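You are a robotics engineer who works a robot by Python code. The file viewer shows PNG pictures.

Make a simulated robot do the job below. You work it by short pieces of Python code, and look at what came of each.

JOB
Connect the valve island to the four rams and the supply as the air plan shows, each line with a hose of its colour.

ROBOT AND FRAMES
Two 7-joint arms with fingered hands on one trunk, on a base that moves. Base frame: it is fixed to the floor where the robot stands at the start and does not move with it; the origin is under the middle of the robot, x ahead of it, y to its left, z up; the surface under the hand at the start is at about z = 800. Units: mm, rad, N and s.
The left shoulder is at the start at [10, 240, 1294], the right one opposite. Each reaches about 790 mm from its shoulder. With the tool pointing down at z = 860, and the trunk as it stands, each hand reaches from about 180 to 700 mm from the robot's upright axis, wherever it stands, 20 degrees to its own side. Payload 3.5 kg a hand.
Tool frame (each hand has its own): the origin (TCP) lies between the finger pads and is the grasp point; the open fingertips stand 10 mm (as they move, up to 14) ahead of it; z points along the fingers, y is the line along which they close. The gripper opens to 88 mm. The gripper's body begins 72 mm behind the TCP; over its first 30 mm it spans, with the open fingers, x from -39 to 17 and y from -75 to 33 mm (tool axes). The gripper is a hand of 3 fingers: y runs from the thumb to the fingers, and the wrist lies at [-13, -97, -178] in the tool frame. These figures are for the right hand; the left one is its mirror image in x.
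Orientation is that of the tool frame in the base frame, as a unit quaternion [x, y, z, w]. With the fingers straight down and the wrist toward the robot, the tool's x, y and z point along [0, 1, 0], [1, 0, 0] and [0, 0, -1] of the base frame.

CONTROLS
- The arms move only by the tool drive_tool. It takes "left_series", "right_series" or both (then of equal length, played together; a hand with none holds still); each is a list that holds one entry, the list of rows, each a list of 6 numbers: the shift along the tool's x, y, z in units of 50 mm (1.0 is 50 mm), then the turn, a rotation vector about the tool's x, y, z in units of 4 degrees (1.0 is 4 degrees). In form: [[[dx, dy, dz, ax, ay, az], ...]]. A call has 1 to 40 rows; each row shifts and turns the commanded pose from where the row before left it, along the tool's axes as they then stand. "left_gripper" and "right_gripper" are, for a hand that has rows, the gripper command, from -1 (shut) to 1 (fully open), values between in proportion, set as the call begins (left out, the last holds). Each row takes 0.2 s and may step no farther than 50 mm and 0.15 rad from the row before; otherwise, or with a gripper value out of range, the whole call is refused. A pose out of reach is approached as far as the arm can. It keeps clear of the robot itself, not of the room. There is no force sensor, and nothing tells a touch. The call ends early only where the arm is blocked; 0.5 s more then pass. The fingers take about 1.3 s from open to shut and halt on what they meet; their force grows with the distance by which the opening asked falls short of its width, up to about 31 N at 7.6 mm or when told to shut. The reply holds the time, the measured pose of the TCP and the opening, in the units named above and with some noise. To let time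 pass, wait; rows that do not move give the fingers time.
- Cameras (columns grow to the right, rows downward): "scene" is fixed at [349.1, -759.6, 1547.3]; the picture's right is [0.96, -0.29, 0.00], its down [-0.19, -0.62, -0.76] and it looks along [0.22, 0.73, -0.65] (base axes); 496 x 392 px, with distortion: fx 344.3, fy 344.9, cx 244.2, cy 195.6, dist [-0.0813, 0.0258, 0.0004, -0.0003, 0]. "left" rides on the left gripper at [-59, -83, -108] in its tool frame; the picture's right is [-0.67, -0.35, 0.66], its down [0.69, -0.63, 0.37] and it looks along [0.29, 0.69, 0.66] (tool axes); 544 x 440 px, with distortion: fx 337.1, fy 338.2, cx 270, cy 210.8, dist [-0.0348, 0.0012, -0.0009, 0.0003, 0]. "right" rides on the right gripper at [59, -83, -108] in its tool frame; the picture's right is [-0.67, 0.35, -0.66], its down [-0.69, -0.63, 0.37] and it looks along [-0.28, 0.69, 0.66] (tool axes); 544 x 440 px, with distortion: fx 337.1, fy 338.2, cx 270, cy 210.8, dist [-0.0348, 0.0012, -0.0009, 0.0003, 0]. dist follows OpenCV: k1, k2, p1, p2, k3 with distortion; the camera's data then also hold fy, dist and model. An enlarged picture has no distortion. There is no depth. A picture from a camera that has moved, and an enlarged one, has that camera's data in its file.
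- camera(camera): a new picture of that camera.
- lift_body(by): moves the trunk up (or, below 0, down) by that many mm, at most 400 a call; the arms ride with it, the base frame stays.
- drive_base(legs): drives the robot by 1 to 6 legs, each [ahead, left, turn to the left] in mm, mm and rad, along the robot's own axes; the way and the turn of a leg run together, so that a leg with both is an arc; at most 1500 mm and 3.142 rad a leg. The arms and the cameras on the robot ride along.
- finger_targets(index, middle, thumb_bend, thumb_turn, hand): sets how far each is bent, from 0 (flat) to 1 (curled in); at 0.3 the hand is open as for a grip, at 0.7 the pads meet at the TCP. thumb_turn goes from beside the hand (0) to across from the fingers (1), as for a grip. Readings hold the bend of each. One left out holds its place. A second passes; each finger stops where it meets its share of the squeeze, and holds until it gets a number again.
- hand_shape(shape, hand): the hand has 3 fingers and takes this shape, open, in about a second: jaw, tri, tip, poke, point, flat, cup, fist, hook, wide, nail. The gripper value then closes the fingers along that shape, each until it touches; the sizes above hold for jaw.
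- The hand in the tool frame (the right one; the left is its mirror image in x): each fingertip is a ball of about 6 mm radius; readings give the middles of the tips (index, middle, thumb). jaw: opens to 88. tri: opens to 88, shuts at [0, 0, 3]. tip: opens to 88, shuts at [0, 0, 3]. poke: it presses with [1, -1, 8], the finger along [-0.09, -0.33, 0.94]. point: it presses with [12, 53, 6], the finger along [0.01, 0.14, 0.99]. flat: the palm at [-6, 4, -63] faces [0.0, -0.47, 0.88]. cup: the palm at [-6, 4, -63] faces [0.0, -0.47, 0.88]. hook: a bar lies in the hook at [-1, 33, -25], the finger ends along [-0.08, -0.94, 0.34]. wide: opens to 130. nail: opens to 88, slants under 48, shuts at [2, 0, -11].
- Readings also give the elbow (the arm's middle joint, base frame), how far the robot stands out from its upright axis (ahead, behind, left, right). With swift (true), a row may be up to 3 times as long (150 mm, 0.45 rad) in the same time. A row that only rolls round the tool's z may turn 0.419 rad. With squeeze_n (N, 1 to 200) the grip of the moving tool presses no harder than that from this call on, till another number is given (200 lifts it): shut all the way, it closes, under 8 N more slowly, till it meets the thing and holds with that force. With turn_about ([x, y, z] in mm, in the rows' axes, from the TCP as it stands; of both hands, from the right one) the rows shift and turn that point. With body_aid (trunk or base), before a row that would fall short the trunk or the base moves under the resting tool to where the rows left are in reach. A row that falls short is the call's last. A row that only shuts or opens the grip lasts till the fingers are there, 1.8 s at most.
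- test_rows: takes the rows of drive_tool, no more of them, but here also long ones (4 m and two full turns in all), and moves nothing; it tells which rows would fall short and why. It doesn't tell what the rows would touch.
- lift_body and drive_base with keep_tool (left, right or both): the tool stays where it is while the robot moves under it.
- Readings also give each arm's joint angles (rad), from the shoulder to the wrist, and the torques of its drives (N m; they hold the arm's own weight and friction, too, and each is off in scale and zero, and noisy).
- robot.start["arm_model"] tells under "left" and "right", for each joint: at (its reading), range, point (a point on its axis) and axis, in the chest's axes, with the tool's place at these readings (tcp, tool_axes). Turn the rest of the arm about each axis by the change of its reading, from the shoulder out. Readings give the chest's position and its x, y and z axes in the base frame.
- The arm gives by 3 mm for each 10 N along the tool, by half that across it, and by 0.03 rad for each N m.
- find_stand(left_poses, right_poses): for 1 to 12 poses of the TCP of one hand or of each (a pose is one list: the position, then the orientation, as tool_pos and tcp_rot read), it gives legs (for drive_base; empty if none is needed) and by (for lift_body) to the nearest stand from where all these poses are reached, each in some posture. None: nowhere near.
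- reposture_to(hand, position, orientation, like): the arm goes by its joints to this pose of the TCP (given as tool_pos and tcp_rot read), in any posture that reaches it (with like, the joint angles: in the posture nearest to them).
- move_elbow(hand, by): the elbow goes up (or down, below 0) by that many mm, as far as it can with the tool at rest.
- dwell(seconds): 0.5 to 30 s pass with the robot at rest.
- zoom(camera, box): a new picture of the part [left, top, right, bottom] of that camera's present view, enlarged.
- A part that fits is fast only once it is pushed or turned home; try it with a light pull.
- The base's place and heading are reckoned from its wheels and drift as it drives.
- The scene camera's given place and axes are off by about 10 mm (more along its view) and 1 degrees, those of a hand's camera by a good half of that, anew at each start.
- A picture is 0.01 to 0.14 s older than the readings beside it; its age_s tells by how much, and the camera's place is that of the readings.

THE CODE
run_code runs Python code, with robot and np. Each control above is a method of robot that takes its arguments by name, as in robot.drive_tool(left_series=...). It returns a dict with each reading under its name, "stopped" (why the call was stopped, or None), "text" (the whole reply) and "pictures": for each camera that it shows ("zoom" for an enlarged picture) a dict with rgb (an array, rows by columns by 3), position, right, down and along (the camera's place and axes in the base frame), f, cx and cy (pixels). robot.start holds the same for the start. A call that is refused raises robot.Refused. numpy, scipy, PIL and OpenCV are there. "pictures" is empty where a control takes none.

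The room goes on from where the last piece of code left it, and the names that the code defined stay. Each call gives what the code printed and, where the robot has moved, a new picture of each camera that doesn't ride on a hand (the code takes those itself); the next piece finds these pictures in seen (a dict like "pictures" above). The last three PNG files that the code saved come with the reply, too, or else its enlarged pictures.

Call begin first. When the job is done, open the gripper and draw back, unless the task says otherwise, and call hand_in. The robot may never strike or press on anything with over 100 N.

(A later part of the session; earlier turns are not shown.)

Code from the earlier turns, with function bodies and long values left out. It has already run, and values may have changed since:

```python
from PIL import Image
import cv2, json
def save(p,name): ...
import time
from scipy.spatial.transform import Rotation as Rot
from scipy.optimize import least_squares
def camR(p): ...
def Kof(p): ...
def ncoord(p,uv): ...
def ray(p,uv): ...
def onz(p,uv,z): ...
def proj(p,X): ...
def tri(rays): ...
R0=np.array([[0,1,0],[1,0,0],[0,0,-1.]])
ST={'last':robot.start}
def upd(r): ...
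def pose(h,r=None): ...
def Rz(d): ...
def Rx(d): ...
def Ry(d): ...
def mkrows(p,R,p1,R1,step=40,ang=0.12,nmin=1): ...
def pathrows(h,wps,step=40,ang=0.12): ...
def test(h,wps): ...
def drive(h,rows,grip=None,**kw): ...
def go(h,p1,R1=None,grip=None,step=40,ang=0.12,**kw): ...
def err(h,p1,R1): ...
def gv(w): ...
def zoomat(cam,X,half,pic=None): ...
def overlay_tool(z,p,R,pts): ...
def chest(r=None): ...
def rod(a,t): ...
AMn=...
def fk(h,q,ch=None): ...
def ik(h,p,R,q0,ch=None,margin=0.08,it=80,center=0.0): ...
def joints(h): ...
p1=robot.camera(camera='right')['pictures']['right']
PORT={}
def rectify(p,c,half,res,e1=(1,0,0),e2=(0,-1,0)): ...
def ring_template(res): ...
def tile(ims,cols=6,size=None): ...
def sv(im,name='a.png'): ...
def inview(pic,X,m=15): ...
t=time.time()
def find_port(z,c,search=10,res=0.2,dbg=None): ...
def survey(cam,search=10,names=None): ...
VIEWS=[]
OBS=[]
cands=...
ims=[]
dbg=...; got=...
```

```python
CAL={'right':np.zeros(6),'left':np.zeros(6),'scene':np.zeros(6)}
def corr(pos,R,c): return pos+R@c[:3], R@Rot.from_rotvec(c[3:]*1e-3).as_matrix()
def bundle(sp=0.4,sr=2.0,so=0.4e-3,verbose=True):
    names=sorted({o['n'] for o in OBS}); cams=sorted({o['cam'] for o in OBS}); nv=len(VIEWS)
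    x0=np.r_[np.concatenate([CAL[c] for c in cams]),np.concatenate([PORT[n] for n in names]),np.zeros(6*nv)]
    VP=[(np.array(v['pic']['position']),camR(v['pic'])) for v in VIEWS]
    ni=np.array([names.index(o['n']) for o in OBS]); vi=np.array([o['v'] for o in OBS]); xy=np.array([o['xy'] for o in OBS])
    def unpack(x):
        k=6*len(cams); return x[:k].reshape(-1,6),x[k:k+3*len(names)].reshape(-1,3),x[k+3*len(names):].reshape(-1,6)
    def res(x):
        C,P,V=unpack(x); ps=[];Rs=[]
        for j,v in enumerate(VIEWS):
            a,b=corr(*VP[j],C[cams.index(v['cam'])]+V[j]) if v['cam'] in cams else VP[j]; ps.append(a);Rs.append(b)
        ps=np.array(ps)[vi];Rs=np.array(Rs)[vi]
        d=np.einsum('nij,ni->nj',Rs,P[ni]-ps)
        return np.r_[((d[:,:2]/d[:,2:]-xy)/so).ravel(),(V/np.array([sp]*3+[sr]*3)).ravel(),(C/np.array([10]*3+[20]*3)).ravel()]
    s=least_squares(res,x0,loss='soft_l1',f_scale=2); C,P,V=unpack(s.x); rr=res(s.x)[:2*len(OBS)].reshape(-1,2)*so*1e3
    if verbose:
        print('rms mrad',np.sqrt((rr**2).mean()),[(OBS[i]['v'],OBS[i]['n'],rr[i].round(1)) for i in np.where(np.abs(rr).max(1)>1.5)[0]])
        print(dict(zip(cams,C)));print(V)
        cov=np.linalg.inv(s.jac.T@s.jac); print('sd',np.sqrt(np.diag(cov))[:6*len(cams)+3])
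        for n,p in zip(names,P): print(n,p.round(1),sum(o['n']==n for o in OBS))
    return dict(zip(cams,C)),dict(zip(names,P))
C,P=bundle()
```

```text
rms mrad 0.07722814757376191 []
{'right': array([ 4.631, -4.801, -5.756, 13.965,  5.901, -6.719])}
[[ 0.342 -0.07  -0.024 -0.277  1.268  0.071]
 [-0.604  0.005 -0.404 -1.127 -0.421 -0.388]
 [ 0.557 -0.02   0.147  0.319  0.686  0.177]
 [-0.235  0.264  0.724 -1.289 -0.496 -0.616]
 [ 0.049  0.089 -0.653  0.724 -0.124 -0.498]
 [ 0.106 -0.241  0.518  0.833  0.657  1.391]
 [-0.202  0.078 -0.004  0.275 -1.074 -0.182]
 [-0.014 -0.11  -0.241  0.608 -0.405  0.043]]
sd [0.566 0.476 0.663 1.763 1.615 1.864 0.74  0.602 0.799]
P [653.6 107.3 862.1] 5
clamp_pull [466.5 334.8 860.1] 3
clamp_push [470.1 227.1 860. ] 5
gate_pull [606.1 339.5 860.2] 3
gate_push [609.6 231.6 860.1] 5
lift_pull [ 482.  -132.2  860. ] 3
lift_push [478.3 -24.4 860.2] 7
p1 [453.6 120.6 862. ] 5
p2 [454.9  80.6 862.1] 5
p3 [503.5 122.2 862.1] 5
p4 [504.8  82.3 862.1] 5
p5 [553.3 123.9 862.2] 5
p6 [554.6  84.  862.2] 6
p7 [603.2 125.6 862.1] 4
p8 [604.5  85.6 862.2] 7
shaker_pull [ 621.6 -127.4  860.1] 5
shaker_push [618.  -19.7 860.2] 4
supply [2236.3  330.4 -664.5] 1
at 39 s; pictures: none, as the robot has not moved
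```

```python
CAL.update(C); 
for n in P:
    if n!='supply': PORT[n]=P[n]
def fix(p,cam):
    q=dict(p); a,b=corr(np.array(p['position']),camR(p),CAL[cam]); q['position']=a;q['right'],q['down'],q['along']=b.T; q['raw']=p; q['cam']=cam; return q
o=[o for o in OBS if o['n']=='supply'][0]; f=fix(VIEWS[o['v']]['pic'],'right'); d=camR(f)@np.r_[o['xy'],1]; PORT['supply']=f['position']+d*(855-f['position'][2])/d[2]; print(PORT['supply'])
def snap(cam): return fix(robot.camera(camera=cam)['pictures'][cam],cam)
def zoomf(cam,X,half,pic=None):
    pic=pic or snap(cam); return fix(zoomat(cam,X,half,pic),cam)
def survey(cam,search=10,names=None):
    pic=snap(cam); dbg=[]; k=len(VIEWS); VIEWS.append(dict(cam=cam,pic=pic['raw'],last=ST['last']))
    got=[]
    for n,c in PORT.items():
        if names and n not in names: continue
        if not inview(pic,c): continue
        z=zoomf(cam,c,46 if cam!='scene' else 41,pic)
        P,sc,rad=find_port(z,c,search,dbg=dbg)
        if sc>0.9 and 3.7<rad<4.8:
            d=camR(z).T@(P-z['position']); OBS.append(dict(v=k,cam=cam,n=n,xy=d[:2]/d[2],P=P,sc=sc,rad=rad)); got.append(n)
    return dbg,got
ims=[]
for p,R in [((620,-130,960),Rz(50)@R0),((560,-200,1000),Rz(20)@R0@Ry(20)),((420,-380,1050),Rz(10)@R0)]:
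    r=go('right',p,R); upd(robot.dwell(seconds=0.5))
    dbg,got=survey('right',search=14); print(err('right',np.array(p),R),joints('right'),got)
    ims.append(VIEWS[-1]['pic']['rgb'])
Mx=np.diag([1,-1,1.]);Mt=np.diag([-1,1,1.])
def mirror(p,R): return np.array([p[0],206-p[1],p[2]],float),Mx@R@Mt
lc=[mirror(*c) for c in [((400,-100,1070),Rz(25)@R0)]+cands]
for p,R in lc:
    print(p,test('left',[(p,R)]).split('\n')[0])
sv(tile(ims,3))
```

```text
[741.749 -31.07  855.   ]
(array([1.2, 2. , 0.7]), array([ 0.  ,  0.  , -0.24])) [ 1.025  0.478 -0.778  0.869  1.613 -1.093 -0.255] ['p6', 'p7', 'p8', 'P', 'shaker_push', 'shaker_pull', 'supply']
(array([-0.4, -1.9, -1.9]), array([ 0.25, -0.38,  0.19])) [ 0.77   0.848 -0.7    1.417  1.595 -1.049  0.497] ['p7', 'p8', 'P', 'lift_pull', 'shaker_push', 'shaker_pull', 'supply']
(array([-1.8, -0.4,  4.1]), array([0.12, 0.5 , 0.23])) [ 0.314  1.593 -0.504  2.059  1.4   -0.913  0.81 ] ['shaker_pull']
[ 400.  306. 1070.] every row is in reach
[480. 226. 990.] every row is in reach
[520. 186. 980.] every row is in reach
[470. 146. 980.] every row is in reach
[480. 266. 960.] every row is in reach
[480. 266. 960.] every row is in reach
[560. 326. 980.] every row is in reach
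[ 500.  206. 1000.] every row is in reach
at 47 s; pictures: scene, a.png
```

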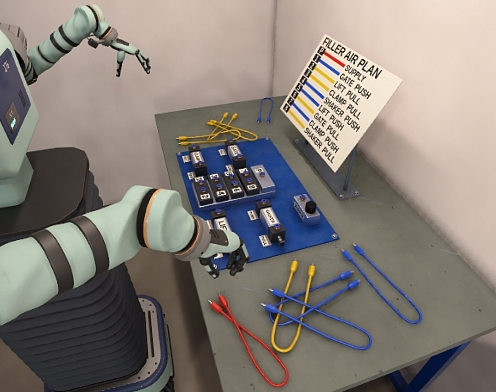

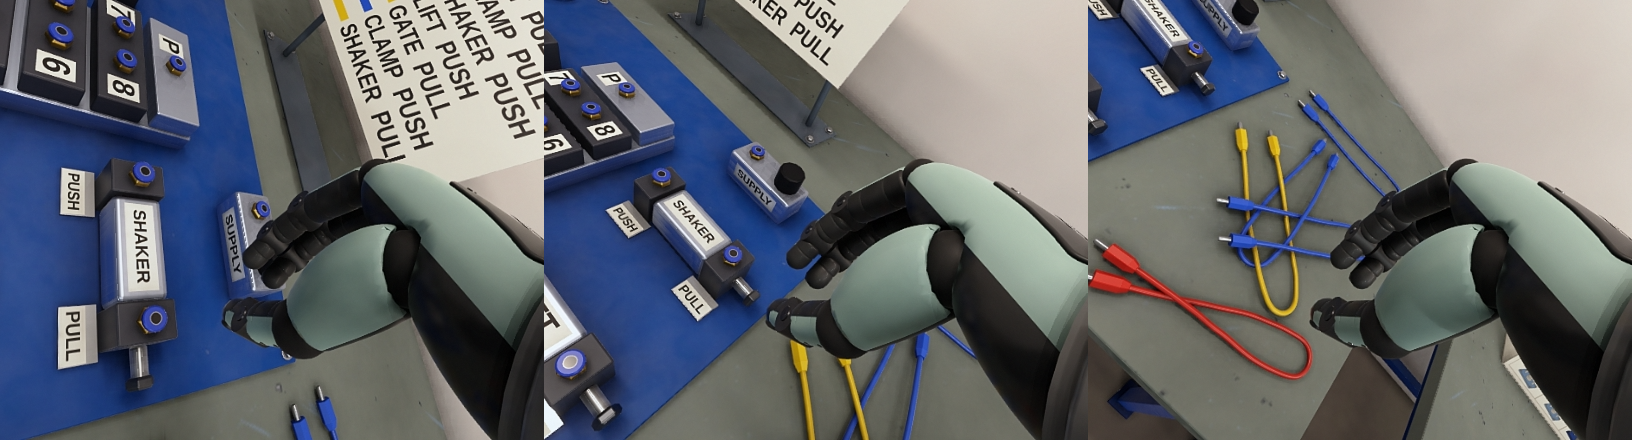

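```python
ims=[]
for i,(p,R) in enumerate(lc):
    r=go('left',p,R,grip=gv(16)); upd(robot.dwell(seconds=0.5))
    dbg,got=survey('left',search=17); print(err('left',np.array(p),R),joints('left'),got)
    ims.append(VIEWS[-1]['pic']['rgb'])
r=go('left',(400,480,1050),Rz(0)@R0); upd(robot.dwell(seconds=0.5))
dbg,got=survey('left',search=17); ims.append(VIEWS[-1]['pic']['rgb'])
C,P=bundle()
sv(tile(ims,5,(272,220)))
```

```text
(array([ 0.8,  0.6, -3.4]), array([ 0.44, -0.26,  0.25])) [ 0.176  0.922  0.035  2.185  1.545 -1.728  0.66 ] ['p1', 'p2', 'p3', 'p4', 'p5', 'p6', 'p7', 'p8', 'P', 'clamp_pull', 'clamp_push', 'gate_push', 'shaker_push', 'supply']
(array([-1.8, -1.5,  3.1]), array([-0.4 ,  0.32, -0.2 ])) [ 0.415  0.641 -0.225  1.801  1.391 -1.6    0.264] ['p1', 'p2', 'p3', 'p4', 'p5', 'p6', 'p7', 'p8', 'P', 'clamp_push', 'gate_pull', 'lift_push', 'shaker_push', 'supply']
(array([0.9, 0.7, 0.8]), array([-0.17, -0.38,  0.04])) [ 0.661  0.55  -0.311  1.384  1.693 -1.67  -0.33 ] ['p1', 'p2', 'p3', 'p4', 'p5', 'p6', 'p7', 'clamp_push', 'gate_push', 'lift_push', 'lift_pull', 'shaker_push', 'shaker_pull']
(array([-0.3, -1.1, -2. ]), array([0.29, 0.15, 0.1 ])) [ 0.766  0.522 -0.611  1.593  1.48  -2.07   1.127] ['p1', 'p2', 'p3', 'p4', 'p5', 'p6', 'p7', 'p8', 'P', 'clamp_push', 'gate_pull', 'lift_push']
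(array([ 0.3, -0.8,  0.9]), array([-0.03,  0.01, -0.1 ])) [ 0.571  0.607 -0.099  1.103  2.061 -1.866  0.019] ['p1', 'p2', 'p3', 'p4', 'p5', 'p6', 'p8', 'clamp_push', 'gate_pull', 'lift_push', 'lift_pull', 'shaker_push', 'shaker_pull', 'supply']
(array([-1. ,  1.5,  0.2]), array([ 0.12,  0.06, -0.11])) [ 0.169  0.522 -0.232  1.979  0.677 -1.326 -0.143] ['p3', 'p5', 'p7', 'p8', 'P', 'clamp_pull', 'clamp_push', 'gate_pull', 'gate_push']
(array([ 2.2, -0.3,  1.6]), array([-0.15,  0.01,  0.02])) [ 0.728  0.527 -0.051  1.161  1.283 -1.84   0.131] ['p5', 'p7', 'clamp_pull', 'gate_pull', 'gate_push']
(array([-2. , -1.7, -2. ]), array([0.07, 0.16, 0.29])) [ 0.55   0.166 -0.333  1.714  0.525 -2.342  1.391] ['p7', 'clamp_pull', 'clamp_push', 'gate_pull', 'gate_push']
rms mrad 0.08632184781584326 []
{'left': array([-3.685, -1.27 ,  9.847,  0.398, -6.003, -6.261]), 'right': array([ 3.418, -4.733, -6.138, 13.39 ,  6.124, -6.652])}
[[ 0.27   0.015 -0.337 -0.03   0.807 -0.098]
 [-0.686  0.032 -0.48  -0.673 -0.945 -0.34 ]
 [ 0.596 -0.431  0.488  0.965 -0.023  0.386]
 [-0.458  0.314  1.088 -0.749 -0.725 -0.722]
 [ 0.225  0.486 -0.485  0.462 -0.593 -0.491]
 [ 0.049 -0.686  0.082  1.419  0.147  1.066]
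 [-0.374  0.161  0.161  0.124 -0.583 -0.245]
 [ 0.04   0.086 -0.379 -0.294 -0.454 -0.876]
 [ 0.267  0.041 -0.043  0.677  0.228  0.515]
 [-0.194 -0.275  0.079  0.104 -0.012  0.528]
 [ 0.162  0.115  0.136 -1.989  2.598  0.222]
 [-0.398 -0.121  0.048 -0.686 -0.969 -0.   ]
 [ 0.709  0.386 -0.771 -1.028  0.428 -0.47 ]
 [-0.403  0.267  0.435 -1.486  0.632  0.768]
 [-0.184  0.336 -1.365  0.938  0.91   0.854]
 [ 0.62   0.117  0.311  0.26  -0.457 -0.819]
 [-0.006 -0.697  1.392  0.476 -0.709  0.497]
 [-0.264  0.489 -0.142 -1.271 -0.347  1.362]
 [ 0.138 -0.742 -0.058  1.239  0.373 -1.048]
 [-0.009 -0.271  0.044  1.558  0.071 -1.202]]
sd [0.429 0.361 0.429 1.095 1.159 1.083 0.441 0.342 0.435 1.11  1.12  1.028 0.402 0.332 0.451]
P [653.  107.7 860.9] 11
clamp_pull [465.3 335.7 858.9] 8
clamp_push [468.9 227.7 858.9] 12
gate_pull [605.3 340.4 859. ] 10
gate_push [608.9 232.4 858.9] 10
lift_pull [ 480.9 -132.2  858.9] 6
lift_push [477.3 -24.2 859. ] 11
p1 [452.4 121.1 860.9] 10
p2 [453.8  81.1 860.9] 10
p3 [502.4 122.7 860.9] 11
p4 [503.8  82.8 860.9] 10
p5 [552.4 124.4 860.9] 12
p6 [553.7  84.4 860.9] 12
p7 [602.4 126.1 860.9] 13
p8 [603.7  86.1 860.9] 14
shaker_pull [ 620.8 -127.4  858.9] 10
shaker_push [617.2 -19.5 858.9] 10
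supply [737.7 -31.5 856.8] 6
at 70 s; pictures: scene, a.png
```

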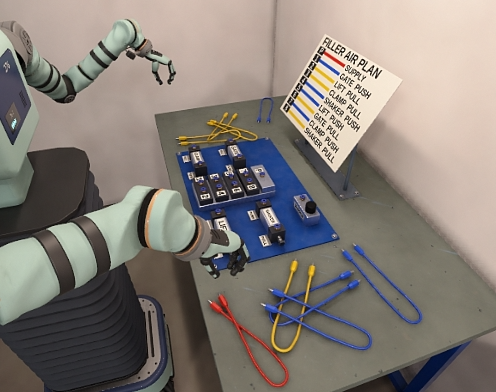

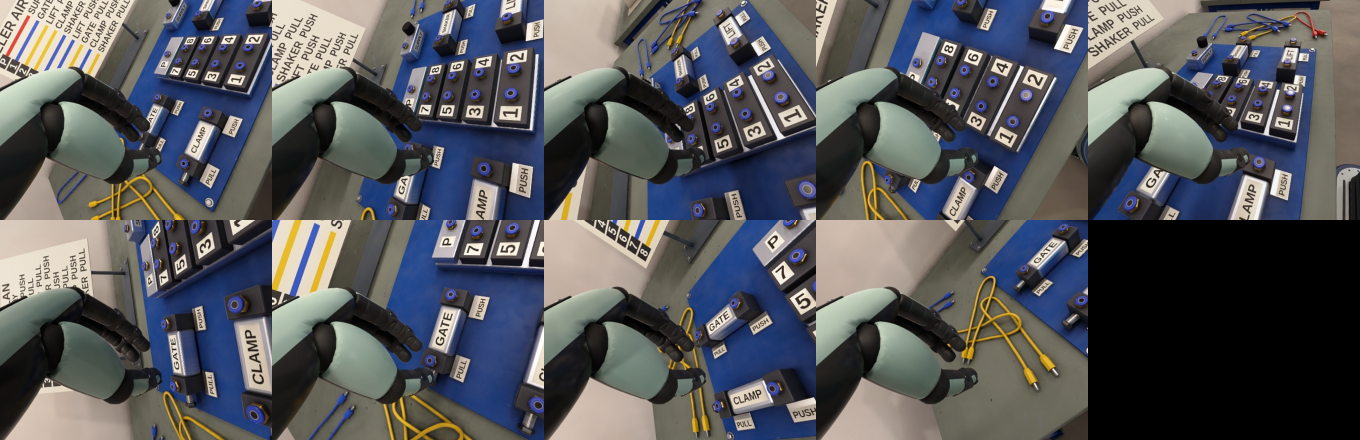

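```python
CAL.update(C); PORT.update(P)
zs=robot.zoom(camera='scene',box=[165,130,345,280])['pictures']['zoom']
pts=dict(lift_pull=(179,277),lift_push=(152,209),shaker_push=(269,184),shaker_pull=(304,247),supply=(370,173),P=(266,113),p8=(233,130),p7=(223,110),gate_pull=(185,28),clamp_pull=(90,43))
def res(c):
    CAL['scene']=c; f=fix(zs,'scene'); return np.r_[np.concatenate([proj(f,PORT[n])[0]-uv for n,uv in pts.items()]),c/20]
s=least_squares(res,np.zeros(6)); CAL['scene']=s.x; print(s.x,np.abs(s.fun).max())
n0=len(OBS); dbg,got=survey('scene',search=5); print(got)
SO=OBS[n0:]; OBS=OBS[:n0]; vs=VIEWS.pop()
def res(c):
    a,b=corr(np.array(vs['pic']['position']),camR(vs['pic']),c); d=(np.array([PORT[o['n']] for o in SO])-a)@b
    return np.r_[((d[:,:2]/d[:,2:]-np.array([o['xy'] for o in SO]))/1e-4).ravel(),c/20]
s=least_squares(res,CAL['scene']); CAL['scene']=s.x; print(s.x,np.abs(s.fun).max(),np.sqrt(np.diag(np.linalg.inv(s.jac.T@s.jac))))
def topview(p,x0,x1,y0,y1,z,res=1.0,grid=50):
    # up = +x, left = +y
    xs=np.arange(x1,x0,-res); ys=np.arange(y1,y0,-res); Y,X=np.meshgrid(ys,xs)
    P=np.stack([X,Y,np.full_like(X,z,dtype=float)],-1).astype(float)
    uv=proj(p,P.reshape(-1,3)).reshape(*X.shape,2).astype(np.float32)
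    Xc=(P-p['position'])@camR(p); bad=(Xc[...,2]<1)|(np.hypot(Xc[...,0],Xc[...,1])>1.5*Xc[...,2]); uv[bad]=-10
    im=cv2.remap(p['rgb'],uv[...,0],uv[...,1],cv2.INTER_CUBIC)
    if grid:
        for x in np.arange(np.ceil(x0/grid)*grid,x1,grid):
            j=int(round((x1-x)/res)); cv2.putText(im,'%d'%x,(0,j+4),0,0.35,(255,255,255),1)
            for y in np.arange(np.ceil(y0/grid)*grid,y1,grid):
                i=int(round((y1-y)/res)); cv2.drawMarker(im,(i,j),(255,255,255),cv2.MARKER_CROSS,5,1)
        for y in np.arange(np.ceil(y0/grid)*grid,y1,grid):
            i=int(round((y1-y)/res)); cv2.putText(im,'%d'%y,(i-14,10),0,0.35,(255,255,255),1)
    return im
def zbox(cam,box): return fix(robot.zoom(camera=cam,box=[int(b) for b in box])['pictures']['zoom'],cam)
z=zbox('scene',[195,225,435,392]); sv(topview(z,330,950,-620,-150,807,0.8),'a.png')
z=zbox('scene',[150,85,300,170]); sv(topview(z,330,950,330,800,807,0.8),'b.png')
```

```text
[  1.781  -6.149  20.285  -1.287 -13.799  -7.974] 1.549649129250085
['p1', 'p2', 'p3', 'p4', 'p5', 'p6', 'p7', 'p8', 'P', 'clamp_pull', 'clamp_push', 'gate_pull', 'gate_push', 'lift_push', 'shaker_push', 'shaker_pull', 'supply']
[  2.526  -5.297  22.114  -2.806 -14.462  -8.992] 1.1057174492203146 [0.465 0.436 0.34  0.406 0.433 0.308]
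at 70 s; pictures: a.png, b.png
```

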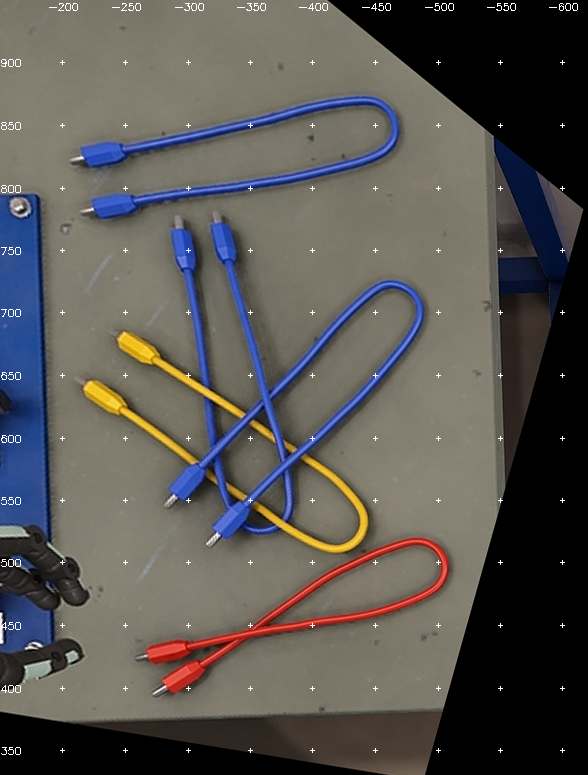

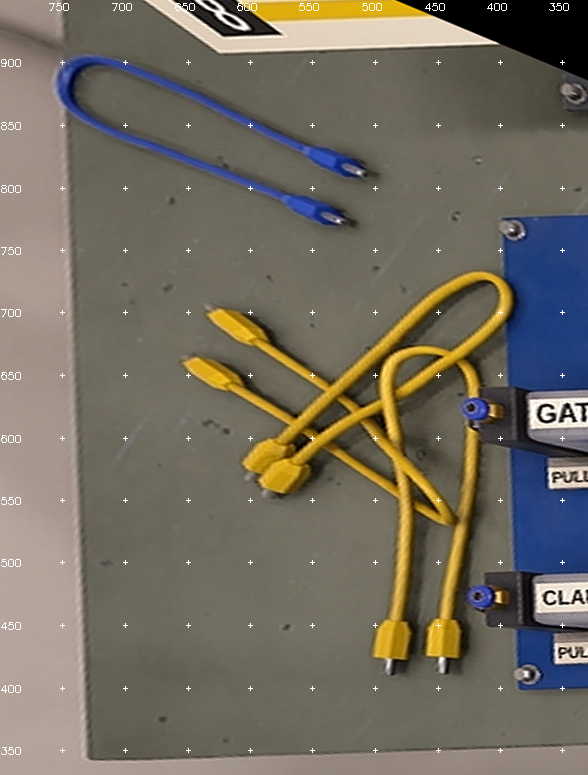

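```python
tgt=np.array([420,-285,808.])
ZS=[]
for p,R in [((440,-360,920),Rz(20)@R0@Rx(15)),((480,-300,910),Rz(60)@R0@Ry(25))]:
    print(test('right',[(p,R)]).split('\n')[0])
    r=go('right',p,R); upd(robot.dwell(seconds=0.5))
    pic=snap('right'); print(proj(pic,tgt),pic['position'],joints('right'))
    ZS.append(zoomf('right',tgt,70,pic))
ZS.append(zoomf('scene',tgt,30))
sv(ZS[0]['rgb'],'a.png');sv(ZS[1]['rgb'],'b.png');sv(ZS[2]['rgb'],'c.png')
```

```text
every row is in reach
[[ 97.195 207.219]] [ 371.338 -318.676 1049.577] [ 0.504  1.173 -0.764  1.669  1.436 -1.124  0.506]
every row is in reach
[[114.008 334.09 ]] [ 433.846 -371.046 1042.521] [ 0.742  0.782 -0.656  0.834  2.346 -1.632 -0.56 ]
at 74 s; pictures: scene, a.png, b.png, c.png
```

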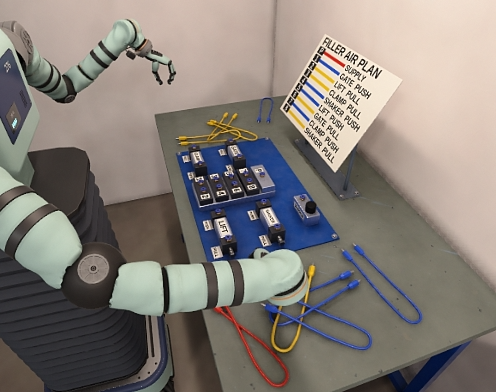

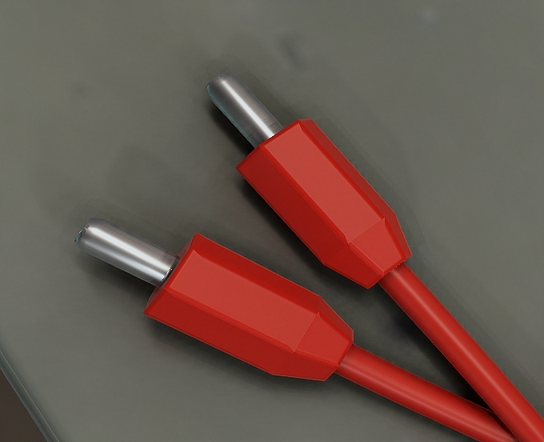

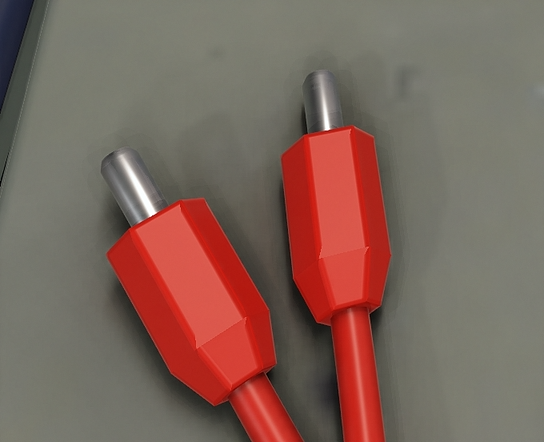

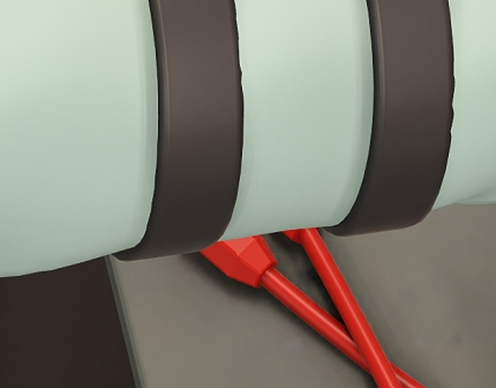

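```python
pp={'fTL':((163,285),(133,228)),'fTR':((189,249),(181,199)),'fL':((145,314),(107,254)),'fR':((196,234),(204,198)),'rTL':((293,351),(197,348)),'rTR':((318,313),(246,318)),'rL':((277,376),(172,374)),'eTL':((335,373),(231,390)),'eTR':((352,344),(264,372)),'tip':((80,233),(116,158))}
Q={}
for n,(a,b) in pp.items():
    Q[n],e=tri([ray(ZS[0],a),ray(ZS[1],b)]); print(n,Q[n],round(e[0],2))
for a,b in [('fTL','fTR'),('fL','fR'),('fTL','rTL'),('fTR','rTR'),('rTL','eTL'),('eTL','eTR')]: print(a,b,np.linalg.norm(Q[a]-Q[b]))
c=(Q['fL']+Q['fR'])/2; print(c,np.linalg.norm(Q['tip']-c))
```

```text
fTL [ 399.263 -288.473  813.779] 0.19
fTR [ 405.24  -284.574  814.728] 0.57
fL [ 395.571 -290.974  809.144] 0.32
fR [ 408.046 -281.947  808.477] 0.38
rTL [ 411.44  -306.834  812.011] 0.23
rTR [ 417.765 -302.799  812.252] 0.25
rL [ 408.105 -309.268  807.602] 0.25
eTL [ 416.564 -312.77   808.264] 0.82
eTR [ 421.191 -309.823  807.245] 0.37
tip [ 393.492 -274.867  808.521] 0.43
fTL fTR 7.199765959615508
fL fR 15.413644348352951
fTL rTL 22.103417223852194
fTR rTR 22.25261693494035
rTL eTL 8.690952318105161
eTL eTR 5.579794427540063
[ 401.809 -286.46   808.81 ] 14.270853780920085
at 74 s; pictures: none, as the robot has not moved
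```

```python
from scipy.ndimage import map_coordinates
DIM=dict(R=8.0,L=22.,T=8.,Re=5.4,rp=3.0,lp=14.,ch=1.2)
def pj(p,X):
    if 'dist' in p: return proj(p,X)
    if '_R' not in p: p['_R']=camR(p)
    Xc=(np.asarray(X).reshape(-1,3)-p['position'])@p['_R']; return Xc[:,:2]/Xc[:,2:]*p['f']+np.array([p['cx'],p['cy']])
def frame_from_axis(a,up=(0,0,1)):
    a=np.array(a,float)/np.linalg.norm(a); y=np.array(up,float)-a*(a@up); y/=np.linalg.norm(y); return np.array([np.cross(y,a),y,a]).T
def plug_samples(o,R,cam,D=None,sp=1.0):
    D=D or DIM; c=R.T@(cam-o); th=np.arange(6)*np.pi/3; cs=np.stack([np.cos(th),np.sin(th),0*th],1); ez=np.array([0,0,1.])
    F=cs*D['R']; B=F-ez*D['L']; E=cs*D['Re']-ez*(D['L']+D['T'])
    nm=(cs+np.roll(cs,-1,0)); nm/=np.linalg.norm(nm,axis=1)[:,None]
    side=((c-F)*nm).sum(1)>0
    nt=nm*D['T']-ez*(D['R']-D['Re'])*0.866; tap=((c-B)*nt).sum(1)>0
    fr=c[2]>0; en=c[2]<-(D['L']+D['T'])
    P=[];T=[];K=[]
    def add(a,b,v1,v2,n,kind=None):
        if not(v1 or v2): return
        t=(np.arange(n)+0.5)/n; t=0.06+0.88*t; P.append(a+(b-a)*t[:,None]); T.append(np.tile((b-a)/np.linalg.norm(b-a),(n,1))); K.extend([kind if kind is not None else (0 if v1!=v2 else 1)]*n)
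    for k in range(6):
        k1=(k+1)%6
        add(F[k],B[k],side[k],side[k-1],16); add(B[k],E[k],tap[k],tap[k-1],6)
        add(F[k],F[k1],side[k],fr,6); add(B[k],B[k1],side[k],tap[k],4); add(E[k],E[k1],tap[k],en,2)
    ph=np.arctan2(c[1],c[0]); dl=np.arccos(min(1,D['rp']/max(np.hypot(c[0],c[1]),1e-6)))
    for s in (1,-1):
        e=np.array([np.cos(ph+s*dl),np.sin(ph+s*dl),0])*D['rp']; add(e,e+ez*(D['lp']-D['ch']),True,False,14,2)
    rt=D['rp']-D['ch']*0.8; a0=ph+(np.pi if c[2]>D['lp'] else 0)
    v=(c-ez*D['lp']); cosv=abs(v[2])/np.linalg.norm(v)
    rr_,zz=(rt,D['lp']) if rt*cosv+D['ch']*np.sqrt(1-cosv**2)>D['rp']*cosv else (D['rp'],D['lp']-D['ch'])
    for a in a0+np.linspace(-0.7,0.7,7):
        P.append([[rr_*np.cos(a),rr_*np.sin(a),zz]]);T.append([[-np.sin(a),np.cos(a),0]]);K.append(3)
    P=np.vstack(P);T=np.vstack(T);K=np.array(K)
    keep=np.ones(len(P),bool)
    if c[2]<0:
        m=K>=2; t=P[m,2]/(P[m,2]-c[2]); X=P[m]+(c-P[m])*t[:,None]; keep[m]=(X@nm.T).max(1)>D['R']*0.866+0.4
    return P[keep],T[keep],K[keep]
def prep(p):
    if '_f' not in p:
        f=np.sqrt(p['rgb'].astype(np.float32)+4)*16; p['_f']=cv2.GaussianBlur(f,(0,0),0.9)
    return p['_f']
def edge_search(p,o,R,rng_mm,D=None):
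    P,T,K=plug_samples(o,R,p['position'],D); X=o+P@R.T; uv=pj(p,X); t=pj(p,X+0.2*T@R.T)-uv; t/=np.linalg.norm(t,axis=1)[:,None]+1e-9; n=np.stack([-t[:,1],t[:,0]],1)
    sc=p['f']/((o-p['position'])@p['along']); rg=max(2.0,rng_mm*sc); s=np.arange(-np.ceil(rg)-1,np.ceil(rg)+1.01,0.5 if rg<12 else 1.0)
    f=prep(p); prof=0
    for k in (-1.5,0,1.5):
        G=(uv[:,None]+n[:,None]*s[None,:,None]+t[:,None]*k).astype(np.float32); prof=prof+cv2.remap(f,G[...,0],G[...,1],cv2.INTER_LINEAR,borderMode=cv2.BORDER_REPLICATE)/3
    g=np.linalg.norm(prof[:,2:]-prof[:,:-2],axis=2)/(s[2]-s[0]); s=s[1:-1]
    pk=np.zeros_like(g,bool); pk[:,1:-1]=(g[:,1:-1]>=g[:,:-2])&(g[:,1:-1]>=g[:,2:])
    w=np.where(pk,g/(g+10),0)*np.exp(-0.5*(s/(0.7*rg))**2); j=w.argmax(1); i=np.arange(len(j)); j=np.clip(j,1,len(s)-2)
    a,b,c=g[i,j-1],g[i,j],g[i,j+1]; off=s[j]+(s[1]-s[0])*np.clip(0.5*(a-c)/np.minimum(a-2*b+c,-1e-6),-1,1)
    q=np.where(pk[i,j]&(b>2.0),b/(b+10),0)*np.array([1,0.7,1.3,1.0])[K]
    return P,uv,n,off,q,sc,K
def fit_plug(pics,o,R,ranges=(3,2,1.5,1,0.7,0.5,0.4),prior=None,D=None):
    o=np.array(o,float);R=R.copy(); cen=np.array([0,0,-8.])
    for rg in ranges:
        for rep in range(2):
            A=np.zeros((6,6));bb=np.zeros(6)
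            for p in pics:
                P,uv,n,off,q,sc,K=edge_search(p,o,R,rg,D); X=o+P@R.T; c=o+R@cen; J=np.zeros((len(P),6))
                for k in range(3):
                    e=np.eye(3)[k]; J[:,k]=((pj(p,X+0.1*e)-uv)*n).sum(1)/0.1; J[:,3+k]=((pj(p,X+1e-3*np.cross(e,X-c))-uv)*n).sum(1)/1e-3
                sig=max(rg*0.4*sc,0.7); w=q/(1+(off/sig)**2)**2/sig**2
                A+=J.T@(J*w[:,None]);bb+=J.T@(w*off)
            if prior is not None:
                for nvec,val,sd in prior:   # plane priors on the body's middle
                    m=o+R@np.array([0,0,-11.]); Jp=np.r_[nvec,np.cross(m-c,nvec)]; k=60/sd**2*min(1,(0.5/rg)**2); A+=k*np.outer(Jp,Jp); bb+=k*Jp*(val-m@nvec)
            d=np.linalg.solve(A+np.diag([0.3]*3+[60]*3)/rg**2,bb)
            dR=Rot.from_rotvec(d[3:]).as_matrix(); o=c+d[:3]+dR@(o-c); R=dR@R
    S=[]
    for p in pics:
        P,uv,n,off,q,sc,K=edge_search(p,o,R,0.6,D); S.append((q*np.exp(-0.5*(off/max(0.2*sc,0.6))**2)).sum()/len(q))
    return o,R,np.array(S)
def fit_multi(pics,o,R,prior=None,n=10,dp=1.5,da=6,seed=0,ranges=(3,2,1.3,0.8,0.5,0.4)):
    rs=np.random.RandomState(seed);best=None
    for k in range(n):
        Rk=R@Rz(k%4*15); ok=np.array(o,float)
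        if k>=4:
            dR=Rot.from_rotvec(np.radians(da)*rs.randn(3)).as_matrix(); c=ok+R@[0,0,-11.]; Rk=dR@Rk; ok=c+dR@(ok-c)+dp*rs.randn(3)
        f=fit_plug(pics,ok,Rk,ranges,prior)
        if best is None or f[2].sum()>best[2].sum(): best=f
    return best
def draw_plug(p,o,R,crop=30,size=300,extra=()):
    P,T,K=plug_samples(o,R,p['position']); uv=pj(p,o+P@R.T); c=pj(p,o+R@[0,0,-6.])[0]; sc=p['f']/((o-p['position'])@p['along']); k=size/(2*crop*sc)
    M=np.array([[k,0,size/2-k*c[0]],[0,k,size/2-k*c[1]]]); im=cv2.warpAffine(p['rgb'],M,(size,size),flags=cv2.INTER_CUBIC)
    for (u,v),kk in zip(uv@M[:,:2].T+M[:,2],K): cv2.circle(im,(int(u*4),int(v*4)),3,(0,255,0) if kk!=1 else (255,255,255),-1,cv2.LINE_AA,2)
    for X in extra:
        u,v=pj(p,X)[0]@M[:,:2].T+M[:,2]; cv2.drawMarker(im,(int(round(u)),int(round(v))),(255,0,255),cv2.MARKER_CROSS,9,1)
    return im
t=time.time()
f1=fit_multi(ZS[:2],c,frame_from_axis(Q['tip']-c)); print(f1,time.time()-t)
f2=fit_multi(ZS[:2],(427,-269,808),frame_from_axis((-0.17,1,0.05))); print(f2)
for key,vals in dict(R=[7.5,7.7,7.9,8.1,8.3],L=[21,21.5,22,22.5],T=[7.5,8,8.5],Re=[4.8,5.1,5.4,5.7],rp=[2.7,2.85,3,3.15],lp=[13,13.5,14,14.5,15]).items():
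    sc=[sum(fit_plug(ZS[:2],f[0],f[1],(0.7,0.5,0.4),D={**DIM,key:v})[2].sum() for f in (f1,f2)) for v in vals]; print(key,vals,np.round(sc,3)); DIM[key]=vals[int(np.argmax(sc))]
f1=fit_plug(ZS[:2],*f1[:2],(1,0.5,0.4));f2=fit_plug(ZS[:2],*f2[:2],(1,0.5,0.4))
sv(tile([draw_plug(p,f[0],f[1]) for f in (f1,f2) for p in ZS[:2]],4))
```

```text
(array([ 401.664, -286.023,  807.392]), array([[-0.821,  0.079, -0.565],
       [-0.569, -0.026,  0.822],
       [ 0.05 ,  0.997,  0.067]]), array([0.361, 0.304])) 1.230360746383667
(array([ 426.746, -271.071,  807.874]), array([[-0.538,  0.818, -0.201],
       [-0.233,  0.085,  0.969],
       [ 0.81 ,  0.568,  0.145]]), array([0.195, 0.226]))
R [7.5, 7.7, 7.9, 8.1, 8.3] [1.105 1.299 1.269 1.084 0.989]
L [21, 21.5, 22, 22.5] [1.223 1.26  1.299 1.253]
T [7.5, 8, 8.5] [1.283 1.299 1.256]
Re [4.8, 5.1, 5.4, 5.7] [1.332 1.32  1.299 1.258]
rp [2.7, 2.85, 3, 3.15] [1.247 1.269 1.332 1.301]
lp [13, 13.5, 14, 14.5, 15] [1.343 1.352 1.332 1.327 1.315]
at 74 s; pictures: a.png
```

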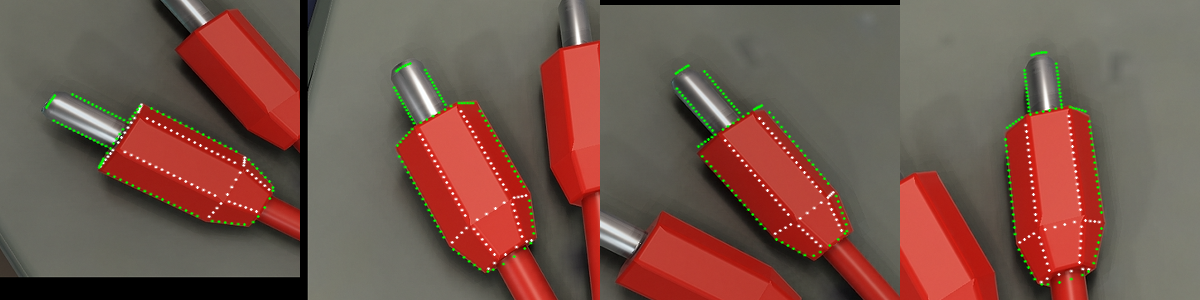

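```python
DIM.update(R=7.75,Re=5.0,lp=13.8)
r=go('right',(330,-400,1120),Rz(10)@R0)
r=go('left',(330,450,1120),R0)
print(r['stands out'],r['chest position'])
r=upd(robot.lift_body(by=-100)); print(r['text'])
r=upd(robot.lift_body(by=-60)); print(r['chest position'],r['chest axes'],r['right_tool_pos'],r['stands out'])
z=zbox('scene',[0,100,260,392]); sv(z['rgb'])
```

```text
[379.0, 230.0, 557.0, 526.0] [-21.7, -1.4, 1292.4]
clock: 79.9
left_tool_pos: [330.1, 452.8, 1019.0]
left_tcp_rot: [0.707, 0.708, -0.001, -0.001]
left_grip_width: 16.0
left_shape: jaw
left_bend: [0.62, 0.63, 0.62, 1.0]
left_fingertips: [[-5.4, 13.7, 3.6], [9.2, 13.9, 4.4], [0.7, -15.8, 2.0]]
left_joint angles: [-0.595, 1.292, 0.773, 2.257, 1.676, -1.353, 0.75]
left_joint torques: [2.46, 7.58, 4.9, 0.45, 0.01, 0.24, 0.02]
left_elbow: [-43.3, 528.9, 1147.1]
right_tool_pos: [331.2, -397.5, 1019.9]
right_tcp_rot: [0.642, 0.766, -0.003, -0.002]
right_grip_width: 15.5
right_shape: jaw
right_bend: [0.63, 0.63, 0.64, 1.0]
right_fingertips: [[4.8, 14.0, 2.9], [-9.0, 13.4, 3.3], [-0.5, -14.2, 2.9]]
right_joint angles: [0.201, 2.499, -0.726, 2.386, 1.464, -0.003, 0.656]
right_joint torques: [3.3, 7.33, 3.05, -2.4, -0.06, 0.17, 0.02]
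right_elbow: [53.4, -437.5, 1417.9]
trunk travel left (down, up): [-267.0, 188.0]
robot x, y, heading: [1.7, 0.7, 0.0]
stands out: [379.0, 230.0, 595.0, 508.0]
chest position: [-0.3, 1.4, 1191.1]
chest axes: [[0.9955, -0.0001, -0.0952], [0.0, 1.0, -0.0008], [0.0952, 0.0008, 0.9955]]
[20.6, 1.0, 1130.1] [[0.9867, -0.0001, -0.1625], [0.0, 1.0, -0.0009], [0.1625, 0.0008, 0.9867]] [329.6, -397.6, 960.8] [379.0, 230.0, 587.0, 500.0]
at 81 s; pictures: scene, a.png
```

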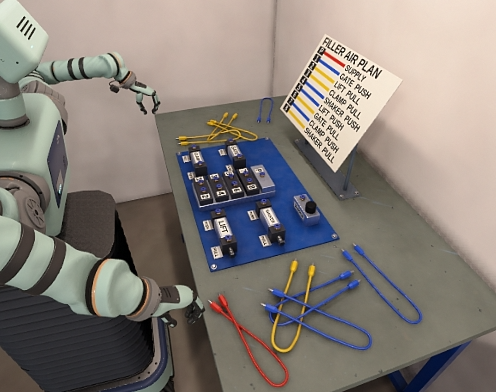

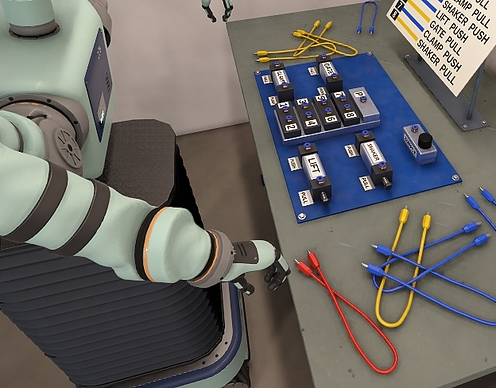

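```python
def hv(d): return np.array([np.cos(np.radians(d)),np.sin(np.radians(d)),0.])
UP=np.array([0,0,1.])
def Rtool(h,head,elev,s=1):
    # tool z along heading, elev degrees below horizontal; s=1: camera side is up at the pick (elev small), down... pin toward camera side
    z=hv(head)*np.cos(np.radians(elev))-UP*np.sin(np.radians(elev)); xu=hv(head)*np.sin(np.radians(elev))+UP*np.cos(np.radians(elev))
    x=xu*s*(1 if h=='right' else -1); return np.array([x,np.cross(z,x),z]).T
def Rpick(h,head,al,s=1): return Rtool(h,head,al,s)
def Rins(h,head,al,s=1): return Rtool(h,head,90-al,-s)
def chest_at(zc,bx=0,by=0,bh=0):
    t=(1292.4-zc); ang=np.degrees(np.interp(t,[0,101.3,162.3,300],[0.0225,0.0953,0.1632,0.32])); x=np.interp(t,[0,101.3,162.3,300],[-23.4,-2,19,66])
    return np.array([bx,by,0])+Rz(bh)@np.array([x,0,zc]),Rz(bh)@Ry(ang)
SEEDS=[np.array(q) for q in [[0.6,0.5,-0.5,1.6,1.2,-1.5,0.8],[0.5,0.5,-0.3,1.5,-1.2,1.5,-2],[0.5,0.5,-0.3,1.5,0,-1,-1.5],[0.5,0.5,-0.3,1.5,-1.5,-1.5,0],[0.5,0.8,-0.3,1.5,2.3,-1.5,-1],[0.5,0.5,-0.3,1.5,0.5,1.5,1]]]
def reach(h,p,R,ch,seeds=SEEDS[:1]):
    out=[]
    for q0 in seeds:
        q,ok=ik(h,np.array(p,float),R,q0,ch,it=50)
        if ok: out.append(q)
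    return out
t=time.time()
ch=chest_at(1170,90)
for s in (1,-1):
  print('s',s)
  for n in ['supply','P','p8','p2','lift_pull','shaker_pull','clamp_push','gate_pull']:
    for h in ['right','left']:
        print(n,h,[hd for hd in range(-180,180,20) if reach(h,PORT[n]+[0,0,15],Rins(h,hd,40,s),ch)])
print(time.time()-t)
```

```text
s 1
supply right [-80, -60, -40, -20, 0, 20]
supply left [-20, 0, 20, 40, 60]
P right [-60, -40, -20, 0, 20, 40, 60]
P left [-60, -40, -20, 0, 20, 40, 60, 80, 100, 120]
p8 right [-80, -60, -40, -20, 0, 20, 40, 60, 80]
p8 left [-80, -60, -40, -20, 0, 20, 40, 60, 80, 100, 120, 140]
p2 right [-60, -40, -20, 0, 20, 40, 60, 80, 100]
p2 left [-100, -80, -60, -40, -20, 0, 20, 40, 60, 80, 100]
lift_pull right [-120, -100, -80, -60, -40, -20, 0, 20, 40, 60, 80, 100]
lift_pull left [-100, -80, -60, -40, -20, 0, 20, 40, 60, 80]
shaker_pull right [-140, -120, -100, -80, -60, -40, -20, 0, 20, 40, 60, 80]
shaker_pull left [-60, -40, -20, 0, 20, 40, 60]
clamp_push right [-40, -20, 0, 20, 40, 60, 80]
clamp_push left [-180, -80, -60, -40, -20, 0, 80, 100, 120, 140, 160]
gate_pull right []
gate_pull left [-180, -60, -40, -20, 0, 20, 40, 60, 80, 100, 120, 140, 160]
s -1
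supply right [20, 40, 60, 80, 100]
supply left [-100, -80, -60, -40, -20]
P right [40, 60, 80, 100, 120]
P left [-140, -120, -100, -80, -60, -40, -20, 0]
p8 right [40, 60, 80, 100, 120, 140]
p8 left [-160, -140, -120, -100, -80, -60, -40, -20, 0]
p2 right [-180, -160, -140, 40, 60, 80, 100, 120, 140, 160]
p2 left [-180, -160, -140, -120, -100, -80, -60, -40, -20, 0, 160]
lift_pull right [-180, -160, 0, 20, 40, 60, 80, 100, 120, 140, 160]
lift_pull left [-180, -160, -140, -120, -100, -80, -60, -40]
shaker_pull right [0, 20, 40, 60, 80, 100, 120, 140, 160]
shaker_pull left [-140, -120, -100, -80, -60, -40]
clamp_push right [60, 80, 100, 120, 140, 160]
clamp_push left [-180, -160, -140, -120, -100, -80, -60, -20, 0, 20, 80]
gate_pull right []
gate_pull left [-140, -120, -100, -80, -60, -40, -20, 0, 20, 40]
15.481422185897827
at 81 s; pictures: none, as the robot has not moved
```

```python
for zz in range(600,1000,50): print(zz,onz(z,(173,135),zz),onz(z,(188,225),zz))
for zz in (150,200,250,300): print(zz,onz(z,(245,330),zz))
print(onz(z,(228,22),800),onz(z,(265,190),800),onz(z,(310,370),800))
zl=snap('left'); sv(zl['rgb'],'b.png')
```

```text
600 [116.636 410.15  600.   ] [158.298  33.719 600.   ]
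650 [129.479 348.722 650.   ] [168.918  -7.621 650.   ]
700 [142.321 287.294 700.   ] [179.537 -48.96  700.   ]
750 [155.164 225.865 750.   ] [190.157 -90.3   750.   ]
800 [168.007 164.437 800.   ] [ 200.776 -131.64   800.   ]
850 [180.85  103.009 850.   ] [ 211.396 -172.979  850.   ]
900 [193.693  41.581 900.   ] [ 222.015 -214.319  900.   ]
950 [206.536 -19.847 950.   ] [ 232.635 -255.658  950.   ]
150 [230.692 -59.207 150.   ]
200 [235.256 -83.784 200.   ]
250 [ 239.82 -108.36  250.  ]
300 [ 244.384 -132.937  300.   ]
[351.044 741.781 800.   ] [366.26  -80.691 800.   ] [ 381.502 -469.11   800.   ]
at 81 s; pictures: b.png
```

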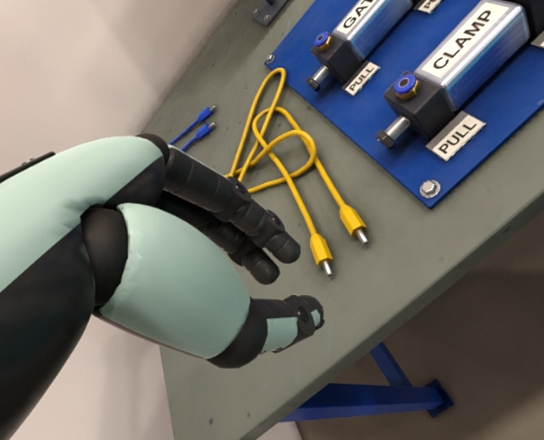

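```python
r=upd(robot.lift_body(by=50))
r=go('right',(380,-380,1060),Rz(20)@R0)
r=go('left',(380,450,1060),R0)
print(joints('right'),r['right_elbow'])
r=upd(robot.move_elbow(hand='right',by=-300)); print(joints('right'),r['right_elbow'],r['stopped'])
r=upd(robot.drive_base(legs=[[90,60,0]])); print(r['text'])
```

```text
[ 0.129  2.569 -0.497  2.215 -0.021  0.29   2.042] [74.2, -414.4, 1427.7]
[ 0.689  2.224 -0.777  2.246 -1.299  0.586  3.005] [34.6, -491.3, 1343.7] None
clock: 88.0
left_tool_pos: [469.9, 511.0, 1057.5]
left_tcp_rot: [0.708, 0.706, -0.001, 0.003]
left_grip_width: 16.0
left_shape: jaw
left_bend: [0.62, 0.63, 0.62, 1.0]
left_fingertips: [[-5.4, 13.7, 3.6], [9.2, 13.9, 4.4], [0.7, -15.8, 2.0]]
left_joint angles: [-0.679, 1.587, 0.88, 2.091, 1.806, -1.211, 0.752]
left_joint torques: [3.31, 6.73, 5.45, -0.26, 0.0, 0.11, 0.07]
left_elbow: [94.1, 599.0, 1216.7]
right_tool_pos: [468.3, -317.8, 1059.3]
right_tcp_rot: [0.572, 0.82, -0.002, -0.001]
right_grip_width: 15.5
right_shape: jaw
right_bend: [0.63, 0.63, 0.64, 1.0]
right_fingertips: [[4.8, 14.0, 2.9], [-9.0, 13.4, 3.3], [-0.5, -14.2, 2.9]]
right_joint angles: [0.686, 2.231, -0.775, 2.25, -1.295, 0.585, 3.004]
right_joint torques: [4.42, 8.31, 4.57, -2.18, 0.09, -0.33, -0.03]
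right_elbow: [122.2, -434.6, 1346.1]
trunk travel left (down, up): [-257.0, 198.0]
robot x, y, heading: [86.2, 63.3, 0.005]
stands out: [429.0, 255.0, 604.0, 564.0]
chest position: [91.0, 60.0, 1180.8]
chest axes: [[0.9943, 0.0023, -0.1065], [-0.0024, 1.0, -0.0009], [0.1065, 0.0012, 0.9943]]
at 88 s; pictures: scene
```

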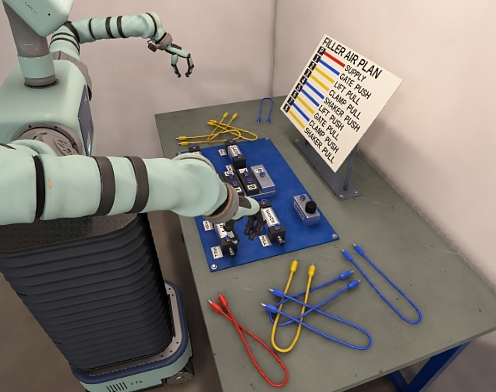

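```python
def ik_pref(h,p,R,ch=None,seeds=None,n=14,w2=1.0):
    # several solutions, ranked by distance from the limits and from the wrist singularity
    rs=np.random.RandomState(1); out=[]; m=AMn[h]
    base=seeds or [SEEDS[0]]
    for k in range(n):
        q0=np.array(base[k%len(base)],float)+(rs.randn(7)*0.5 if k>=len(base) else 0)
        q,ok=ik(h,np.array(p,float),R,q0,ch,it=60)
        if ok:
            mg=np.minimum(q-m['rng'][:,0],m['rng'][:,1]-q); el=fk(h,q,ch)[2][3]
            cost=np.sum(np.exp(-mg/0.25))+np.exp(-abs(q[5])/0.35)*2+w2*0.3*(q[1]-0.7)**2+(q[5]>0)*2+max(0,930-el[2])/50
            out.append((cost,q,el))
    out.sort(key=lambda a:a[0]); return out
def repost(h,p,R,q=None):
    if q is None: q=ik_pref(h,p,R)[0][1]
    r=upd(robot.reposture_to(hand=h,position=[float(x) for x in p],orientation=[float(x) for x in Rot.from_matrix(R).as_quat()],like=[float(x) for x in q]))
    if r['stopped']: print('STOPPED',r['stopped'])
    return r
p=np.array([540,-200,1060.]);R=Rz(30)@R0
for c,q,el in ik_pref('right',p,R)[:3]: print(c,q,el)
r=repost('right',p,R); print(joints('right'),r['right_elbow'],err('right',p,R))
def check_ports(cam,names=None,search=8):
    pic=snap(cam); out={}
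    for n,c in PORT.items():
        if names and n not in names: continue
        if not inview(pic,c): continue
        z=zoomf(cam,c,46,pic); P,sc,rad=find_port(z,c,search)
        if sc>0.9 and 3.7<rad<4.8: out[n]=P-c
    return out,pic
for cam in ('right','left'):
    o,pic=check_ports(cam); print(cam,{k:v[:2].round(1).tolist() for k,v in o.items()})
sv(pic['rgb'])
```

```text
0.30985341666377153 [ 0.656  1.025 -0.054  2.136  1.863 -1.961  0.921] [ 293.486 -417.838 1067.706]
0.3103780809878927 [ 0.656  1.034 -0.061  2.136  1.861 -1.948  0.917] [ 292.73  -419.317 1069.841]
0.31094291829674475 [ 0.657  1.044 -0.067  2.136  1.859 -1.934  0.913] [ 291.942 -420.856 1072.129]
[ 0.66   1.107 -0.103  2.14   1.85  -1.852  0.888] [286.1, -431.3, 1085.5] (array([-0.3, -0.4,  0.3]), array([-0.16, -0.04,  0.16]))
right {'p6': [-1.5, 0.7], 'p7': [-1.3, 0.9], 'p8': [-1.3, 0.6], 'P': [-1.0, 0.8], 'shaker_push': [-1.2, 0.2], 'shaker_pull': [-1.2, -0.3], 'supply': [-0.7, 0.1]}
left {'gate_pull': [-1.6, 1.4]}
at 91 s; pictures: scene, a.png
```

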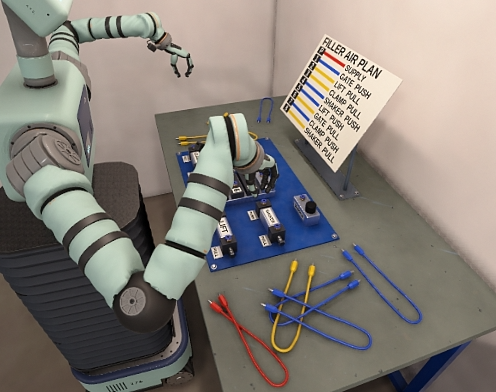

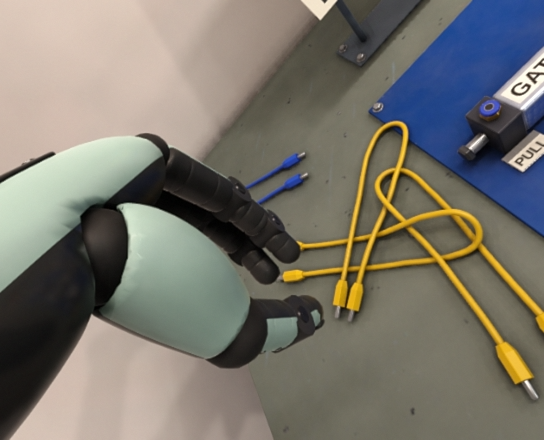

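```python
DR={'d':np.array([1.3,-0.6,0]),'th':0.0}
C0=np.array([550,100,0.])
def w_p(p): return Rz(DR['th'])@(np.array(p,float)-C0)+C0+DR['d']
def w_R(R): return Rz(DR['th'])@R
def pose(h,r=None):
    r=r or ST['last']; return w_p(r[h+'_tool_pos']), w_R(Rot.from_quat(r[h+'_tcp_rot']).as_matrix())
def chest(r=None):
    r=r or ST['last']; A=np.array(r['chest axes'],float).T; U,S,Vt=np.linalg.svd(A); return w_p(r['chest position']),w_R(U@Vt)
def fix(p,cam):
    q=dict(p); a,b=corr(np.array(p['position']),camR(p),CAL[cam])
    if cam!='scene': a,b=w_p(a),w_R(b)
    q['position']=a;q['right'],q['down'],q['along']=b.T; q['raw']=p; q['cam']=cam; return q
def repost(h,p,R,q=None):
    if q is None: q=ik_pref(h,p,R)[0][1]
    Ri=Rz(-DR['th']); p=Ri@(np.array(p,float)-C0-DR['d'])+C0
    r=upd(robot.reposture_to(hand=h,position=[float(x) for x in p],orientation=[float(x) for x in Rot.from_matrix(Ri@R).as_quat()],like=[float(x) for x in q]))
    if r['stopped']: print('STOPPED',r['stopped'])
    return r
def goto(h,p,R=None,tol=0.8,n=2,**kw):
    p=np.array(p,float); R=pose(h)[1] if R is None else R
    r=go(h,p,R,**kw)
    for i in range(n):
        if r['stopped']: break
        e,a=err(h,p,R)
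        if np.linalg.norm(e)<tol and np.linalg.norm(a)<0.7: break
        if np.linalg.norm(e)>8: print('far off',e,a); break
        r=go(h,p,R)
    return r
def tips(h,r=None):
    r=r or ST['last']; p,R=pose(h,r); return p+np.array(r[h+'_fingertips'])@R.T
def setgrip(h,w,n=1,**kw):
    return drive(h,[[0]*6]*n,grip=-1 if w<=0 else gv(w),**kw)
def shape(h,s): return upd(robot.hand_shape(shape=s,hand=h))
def qinfo(h): 
    q=joints(h); m=AMn[h]; return '%s q %s margin %.2f elbow %s'%(h,q.round(2),np.minimum(q-m['rng'][:,0],m['rng'][:,1]-q).min(),ST['last'][h+'_elbow'])
shape('right','tip'); setgrip('right',0,squeeze_n=8)
Rb=Rz(108)@R0; pb=np.array([409.5,-266,811.])
for c,q,el in ik_pref('right',pb,Rb)[:2]: print(c,q,el)
Rp=Rpick('right',85,42)
for c,q,el in ik_pref('right',(445,-280,809),Rp)[:2]: print(c,q,el)
print(test('right',[(pb+[0,0,50],Rb),(pb,Rb)]))
r=goto('right',pb+[0,0,45],Rb); print(qinfo('right'),err('right',pb+[0,0,45],Rb),r['right_fingertips'])
pic=snap('right'); z1=zoomf('right',(415,-280,808),60,pic); z2=zoomf('scene',(415,-280,808),30)
sv(tile([pic['rgb'],z1['rgb'],z2['rgb']],3))
```

```text
0.1971648173034562 [ 0.127  0.988 -0.193  1.814  2.206 -1.874 -0.951] [ 174.737 -429.372 1007.565]
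0.2003197147887278 [ 0.108  0.871 -0.083  1.813  2.208 -2.053 -0.859] [ 169.678 -410.077  981.655]
0.20965171843118208 [-0.257  0.587  0.257  1.823  1.816 -1.13   0.267] [  55.416 -355.012  941.117]
0.21690251253728143 [-0.265  0.62   0.231  1.823  1.827 -1.088  0.256] [  54.563 -362.29   946.835]
every row is in reach
right fingertips at the last pose, as now bent (base frame): [[395.0, -222.0, 807.0], [417.0, -265.0, 850.0], [413.0, -279.0, 808.0]]
right q [ 0.12  0.86  0.03  1.9   2.37 -2.25 -0.65] margin 0.50 elbow [171.2, -407.2, 978.9] (array([-0.1, -1. , -1.5]), array([-0.1 , -0.13,  0.19])) [[1.4, 1.9, 3.5], [-8.9, -4.1, -46.1], [-1.4, -5.2, 2.0]]
at 103 s; pictures: scene, a.png
```

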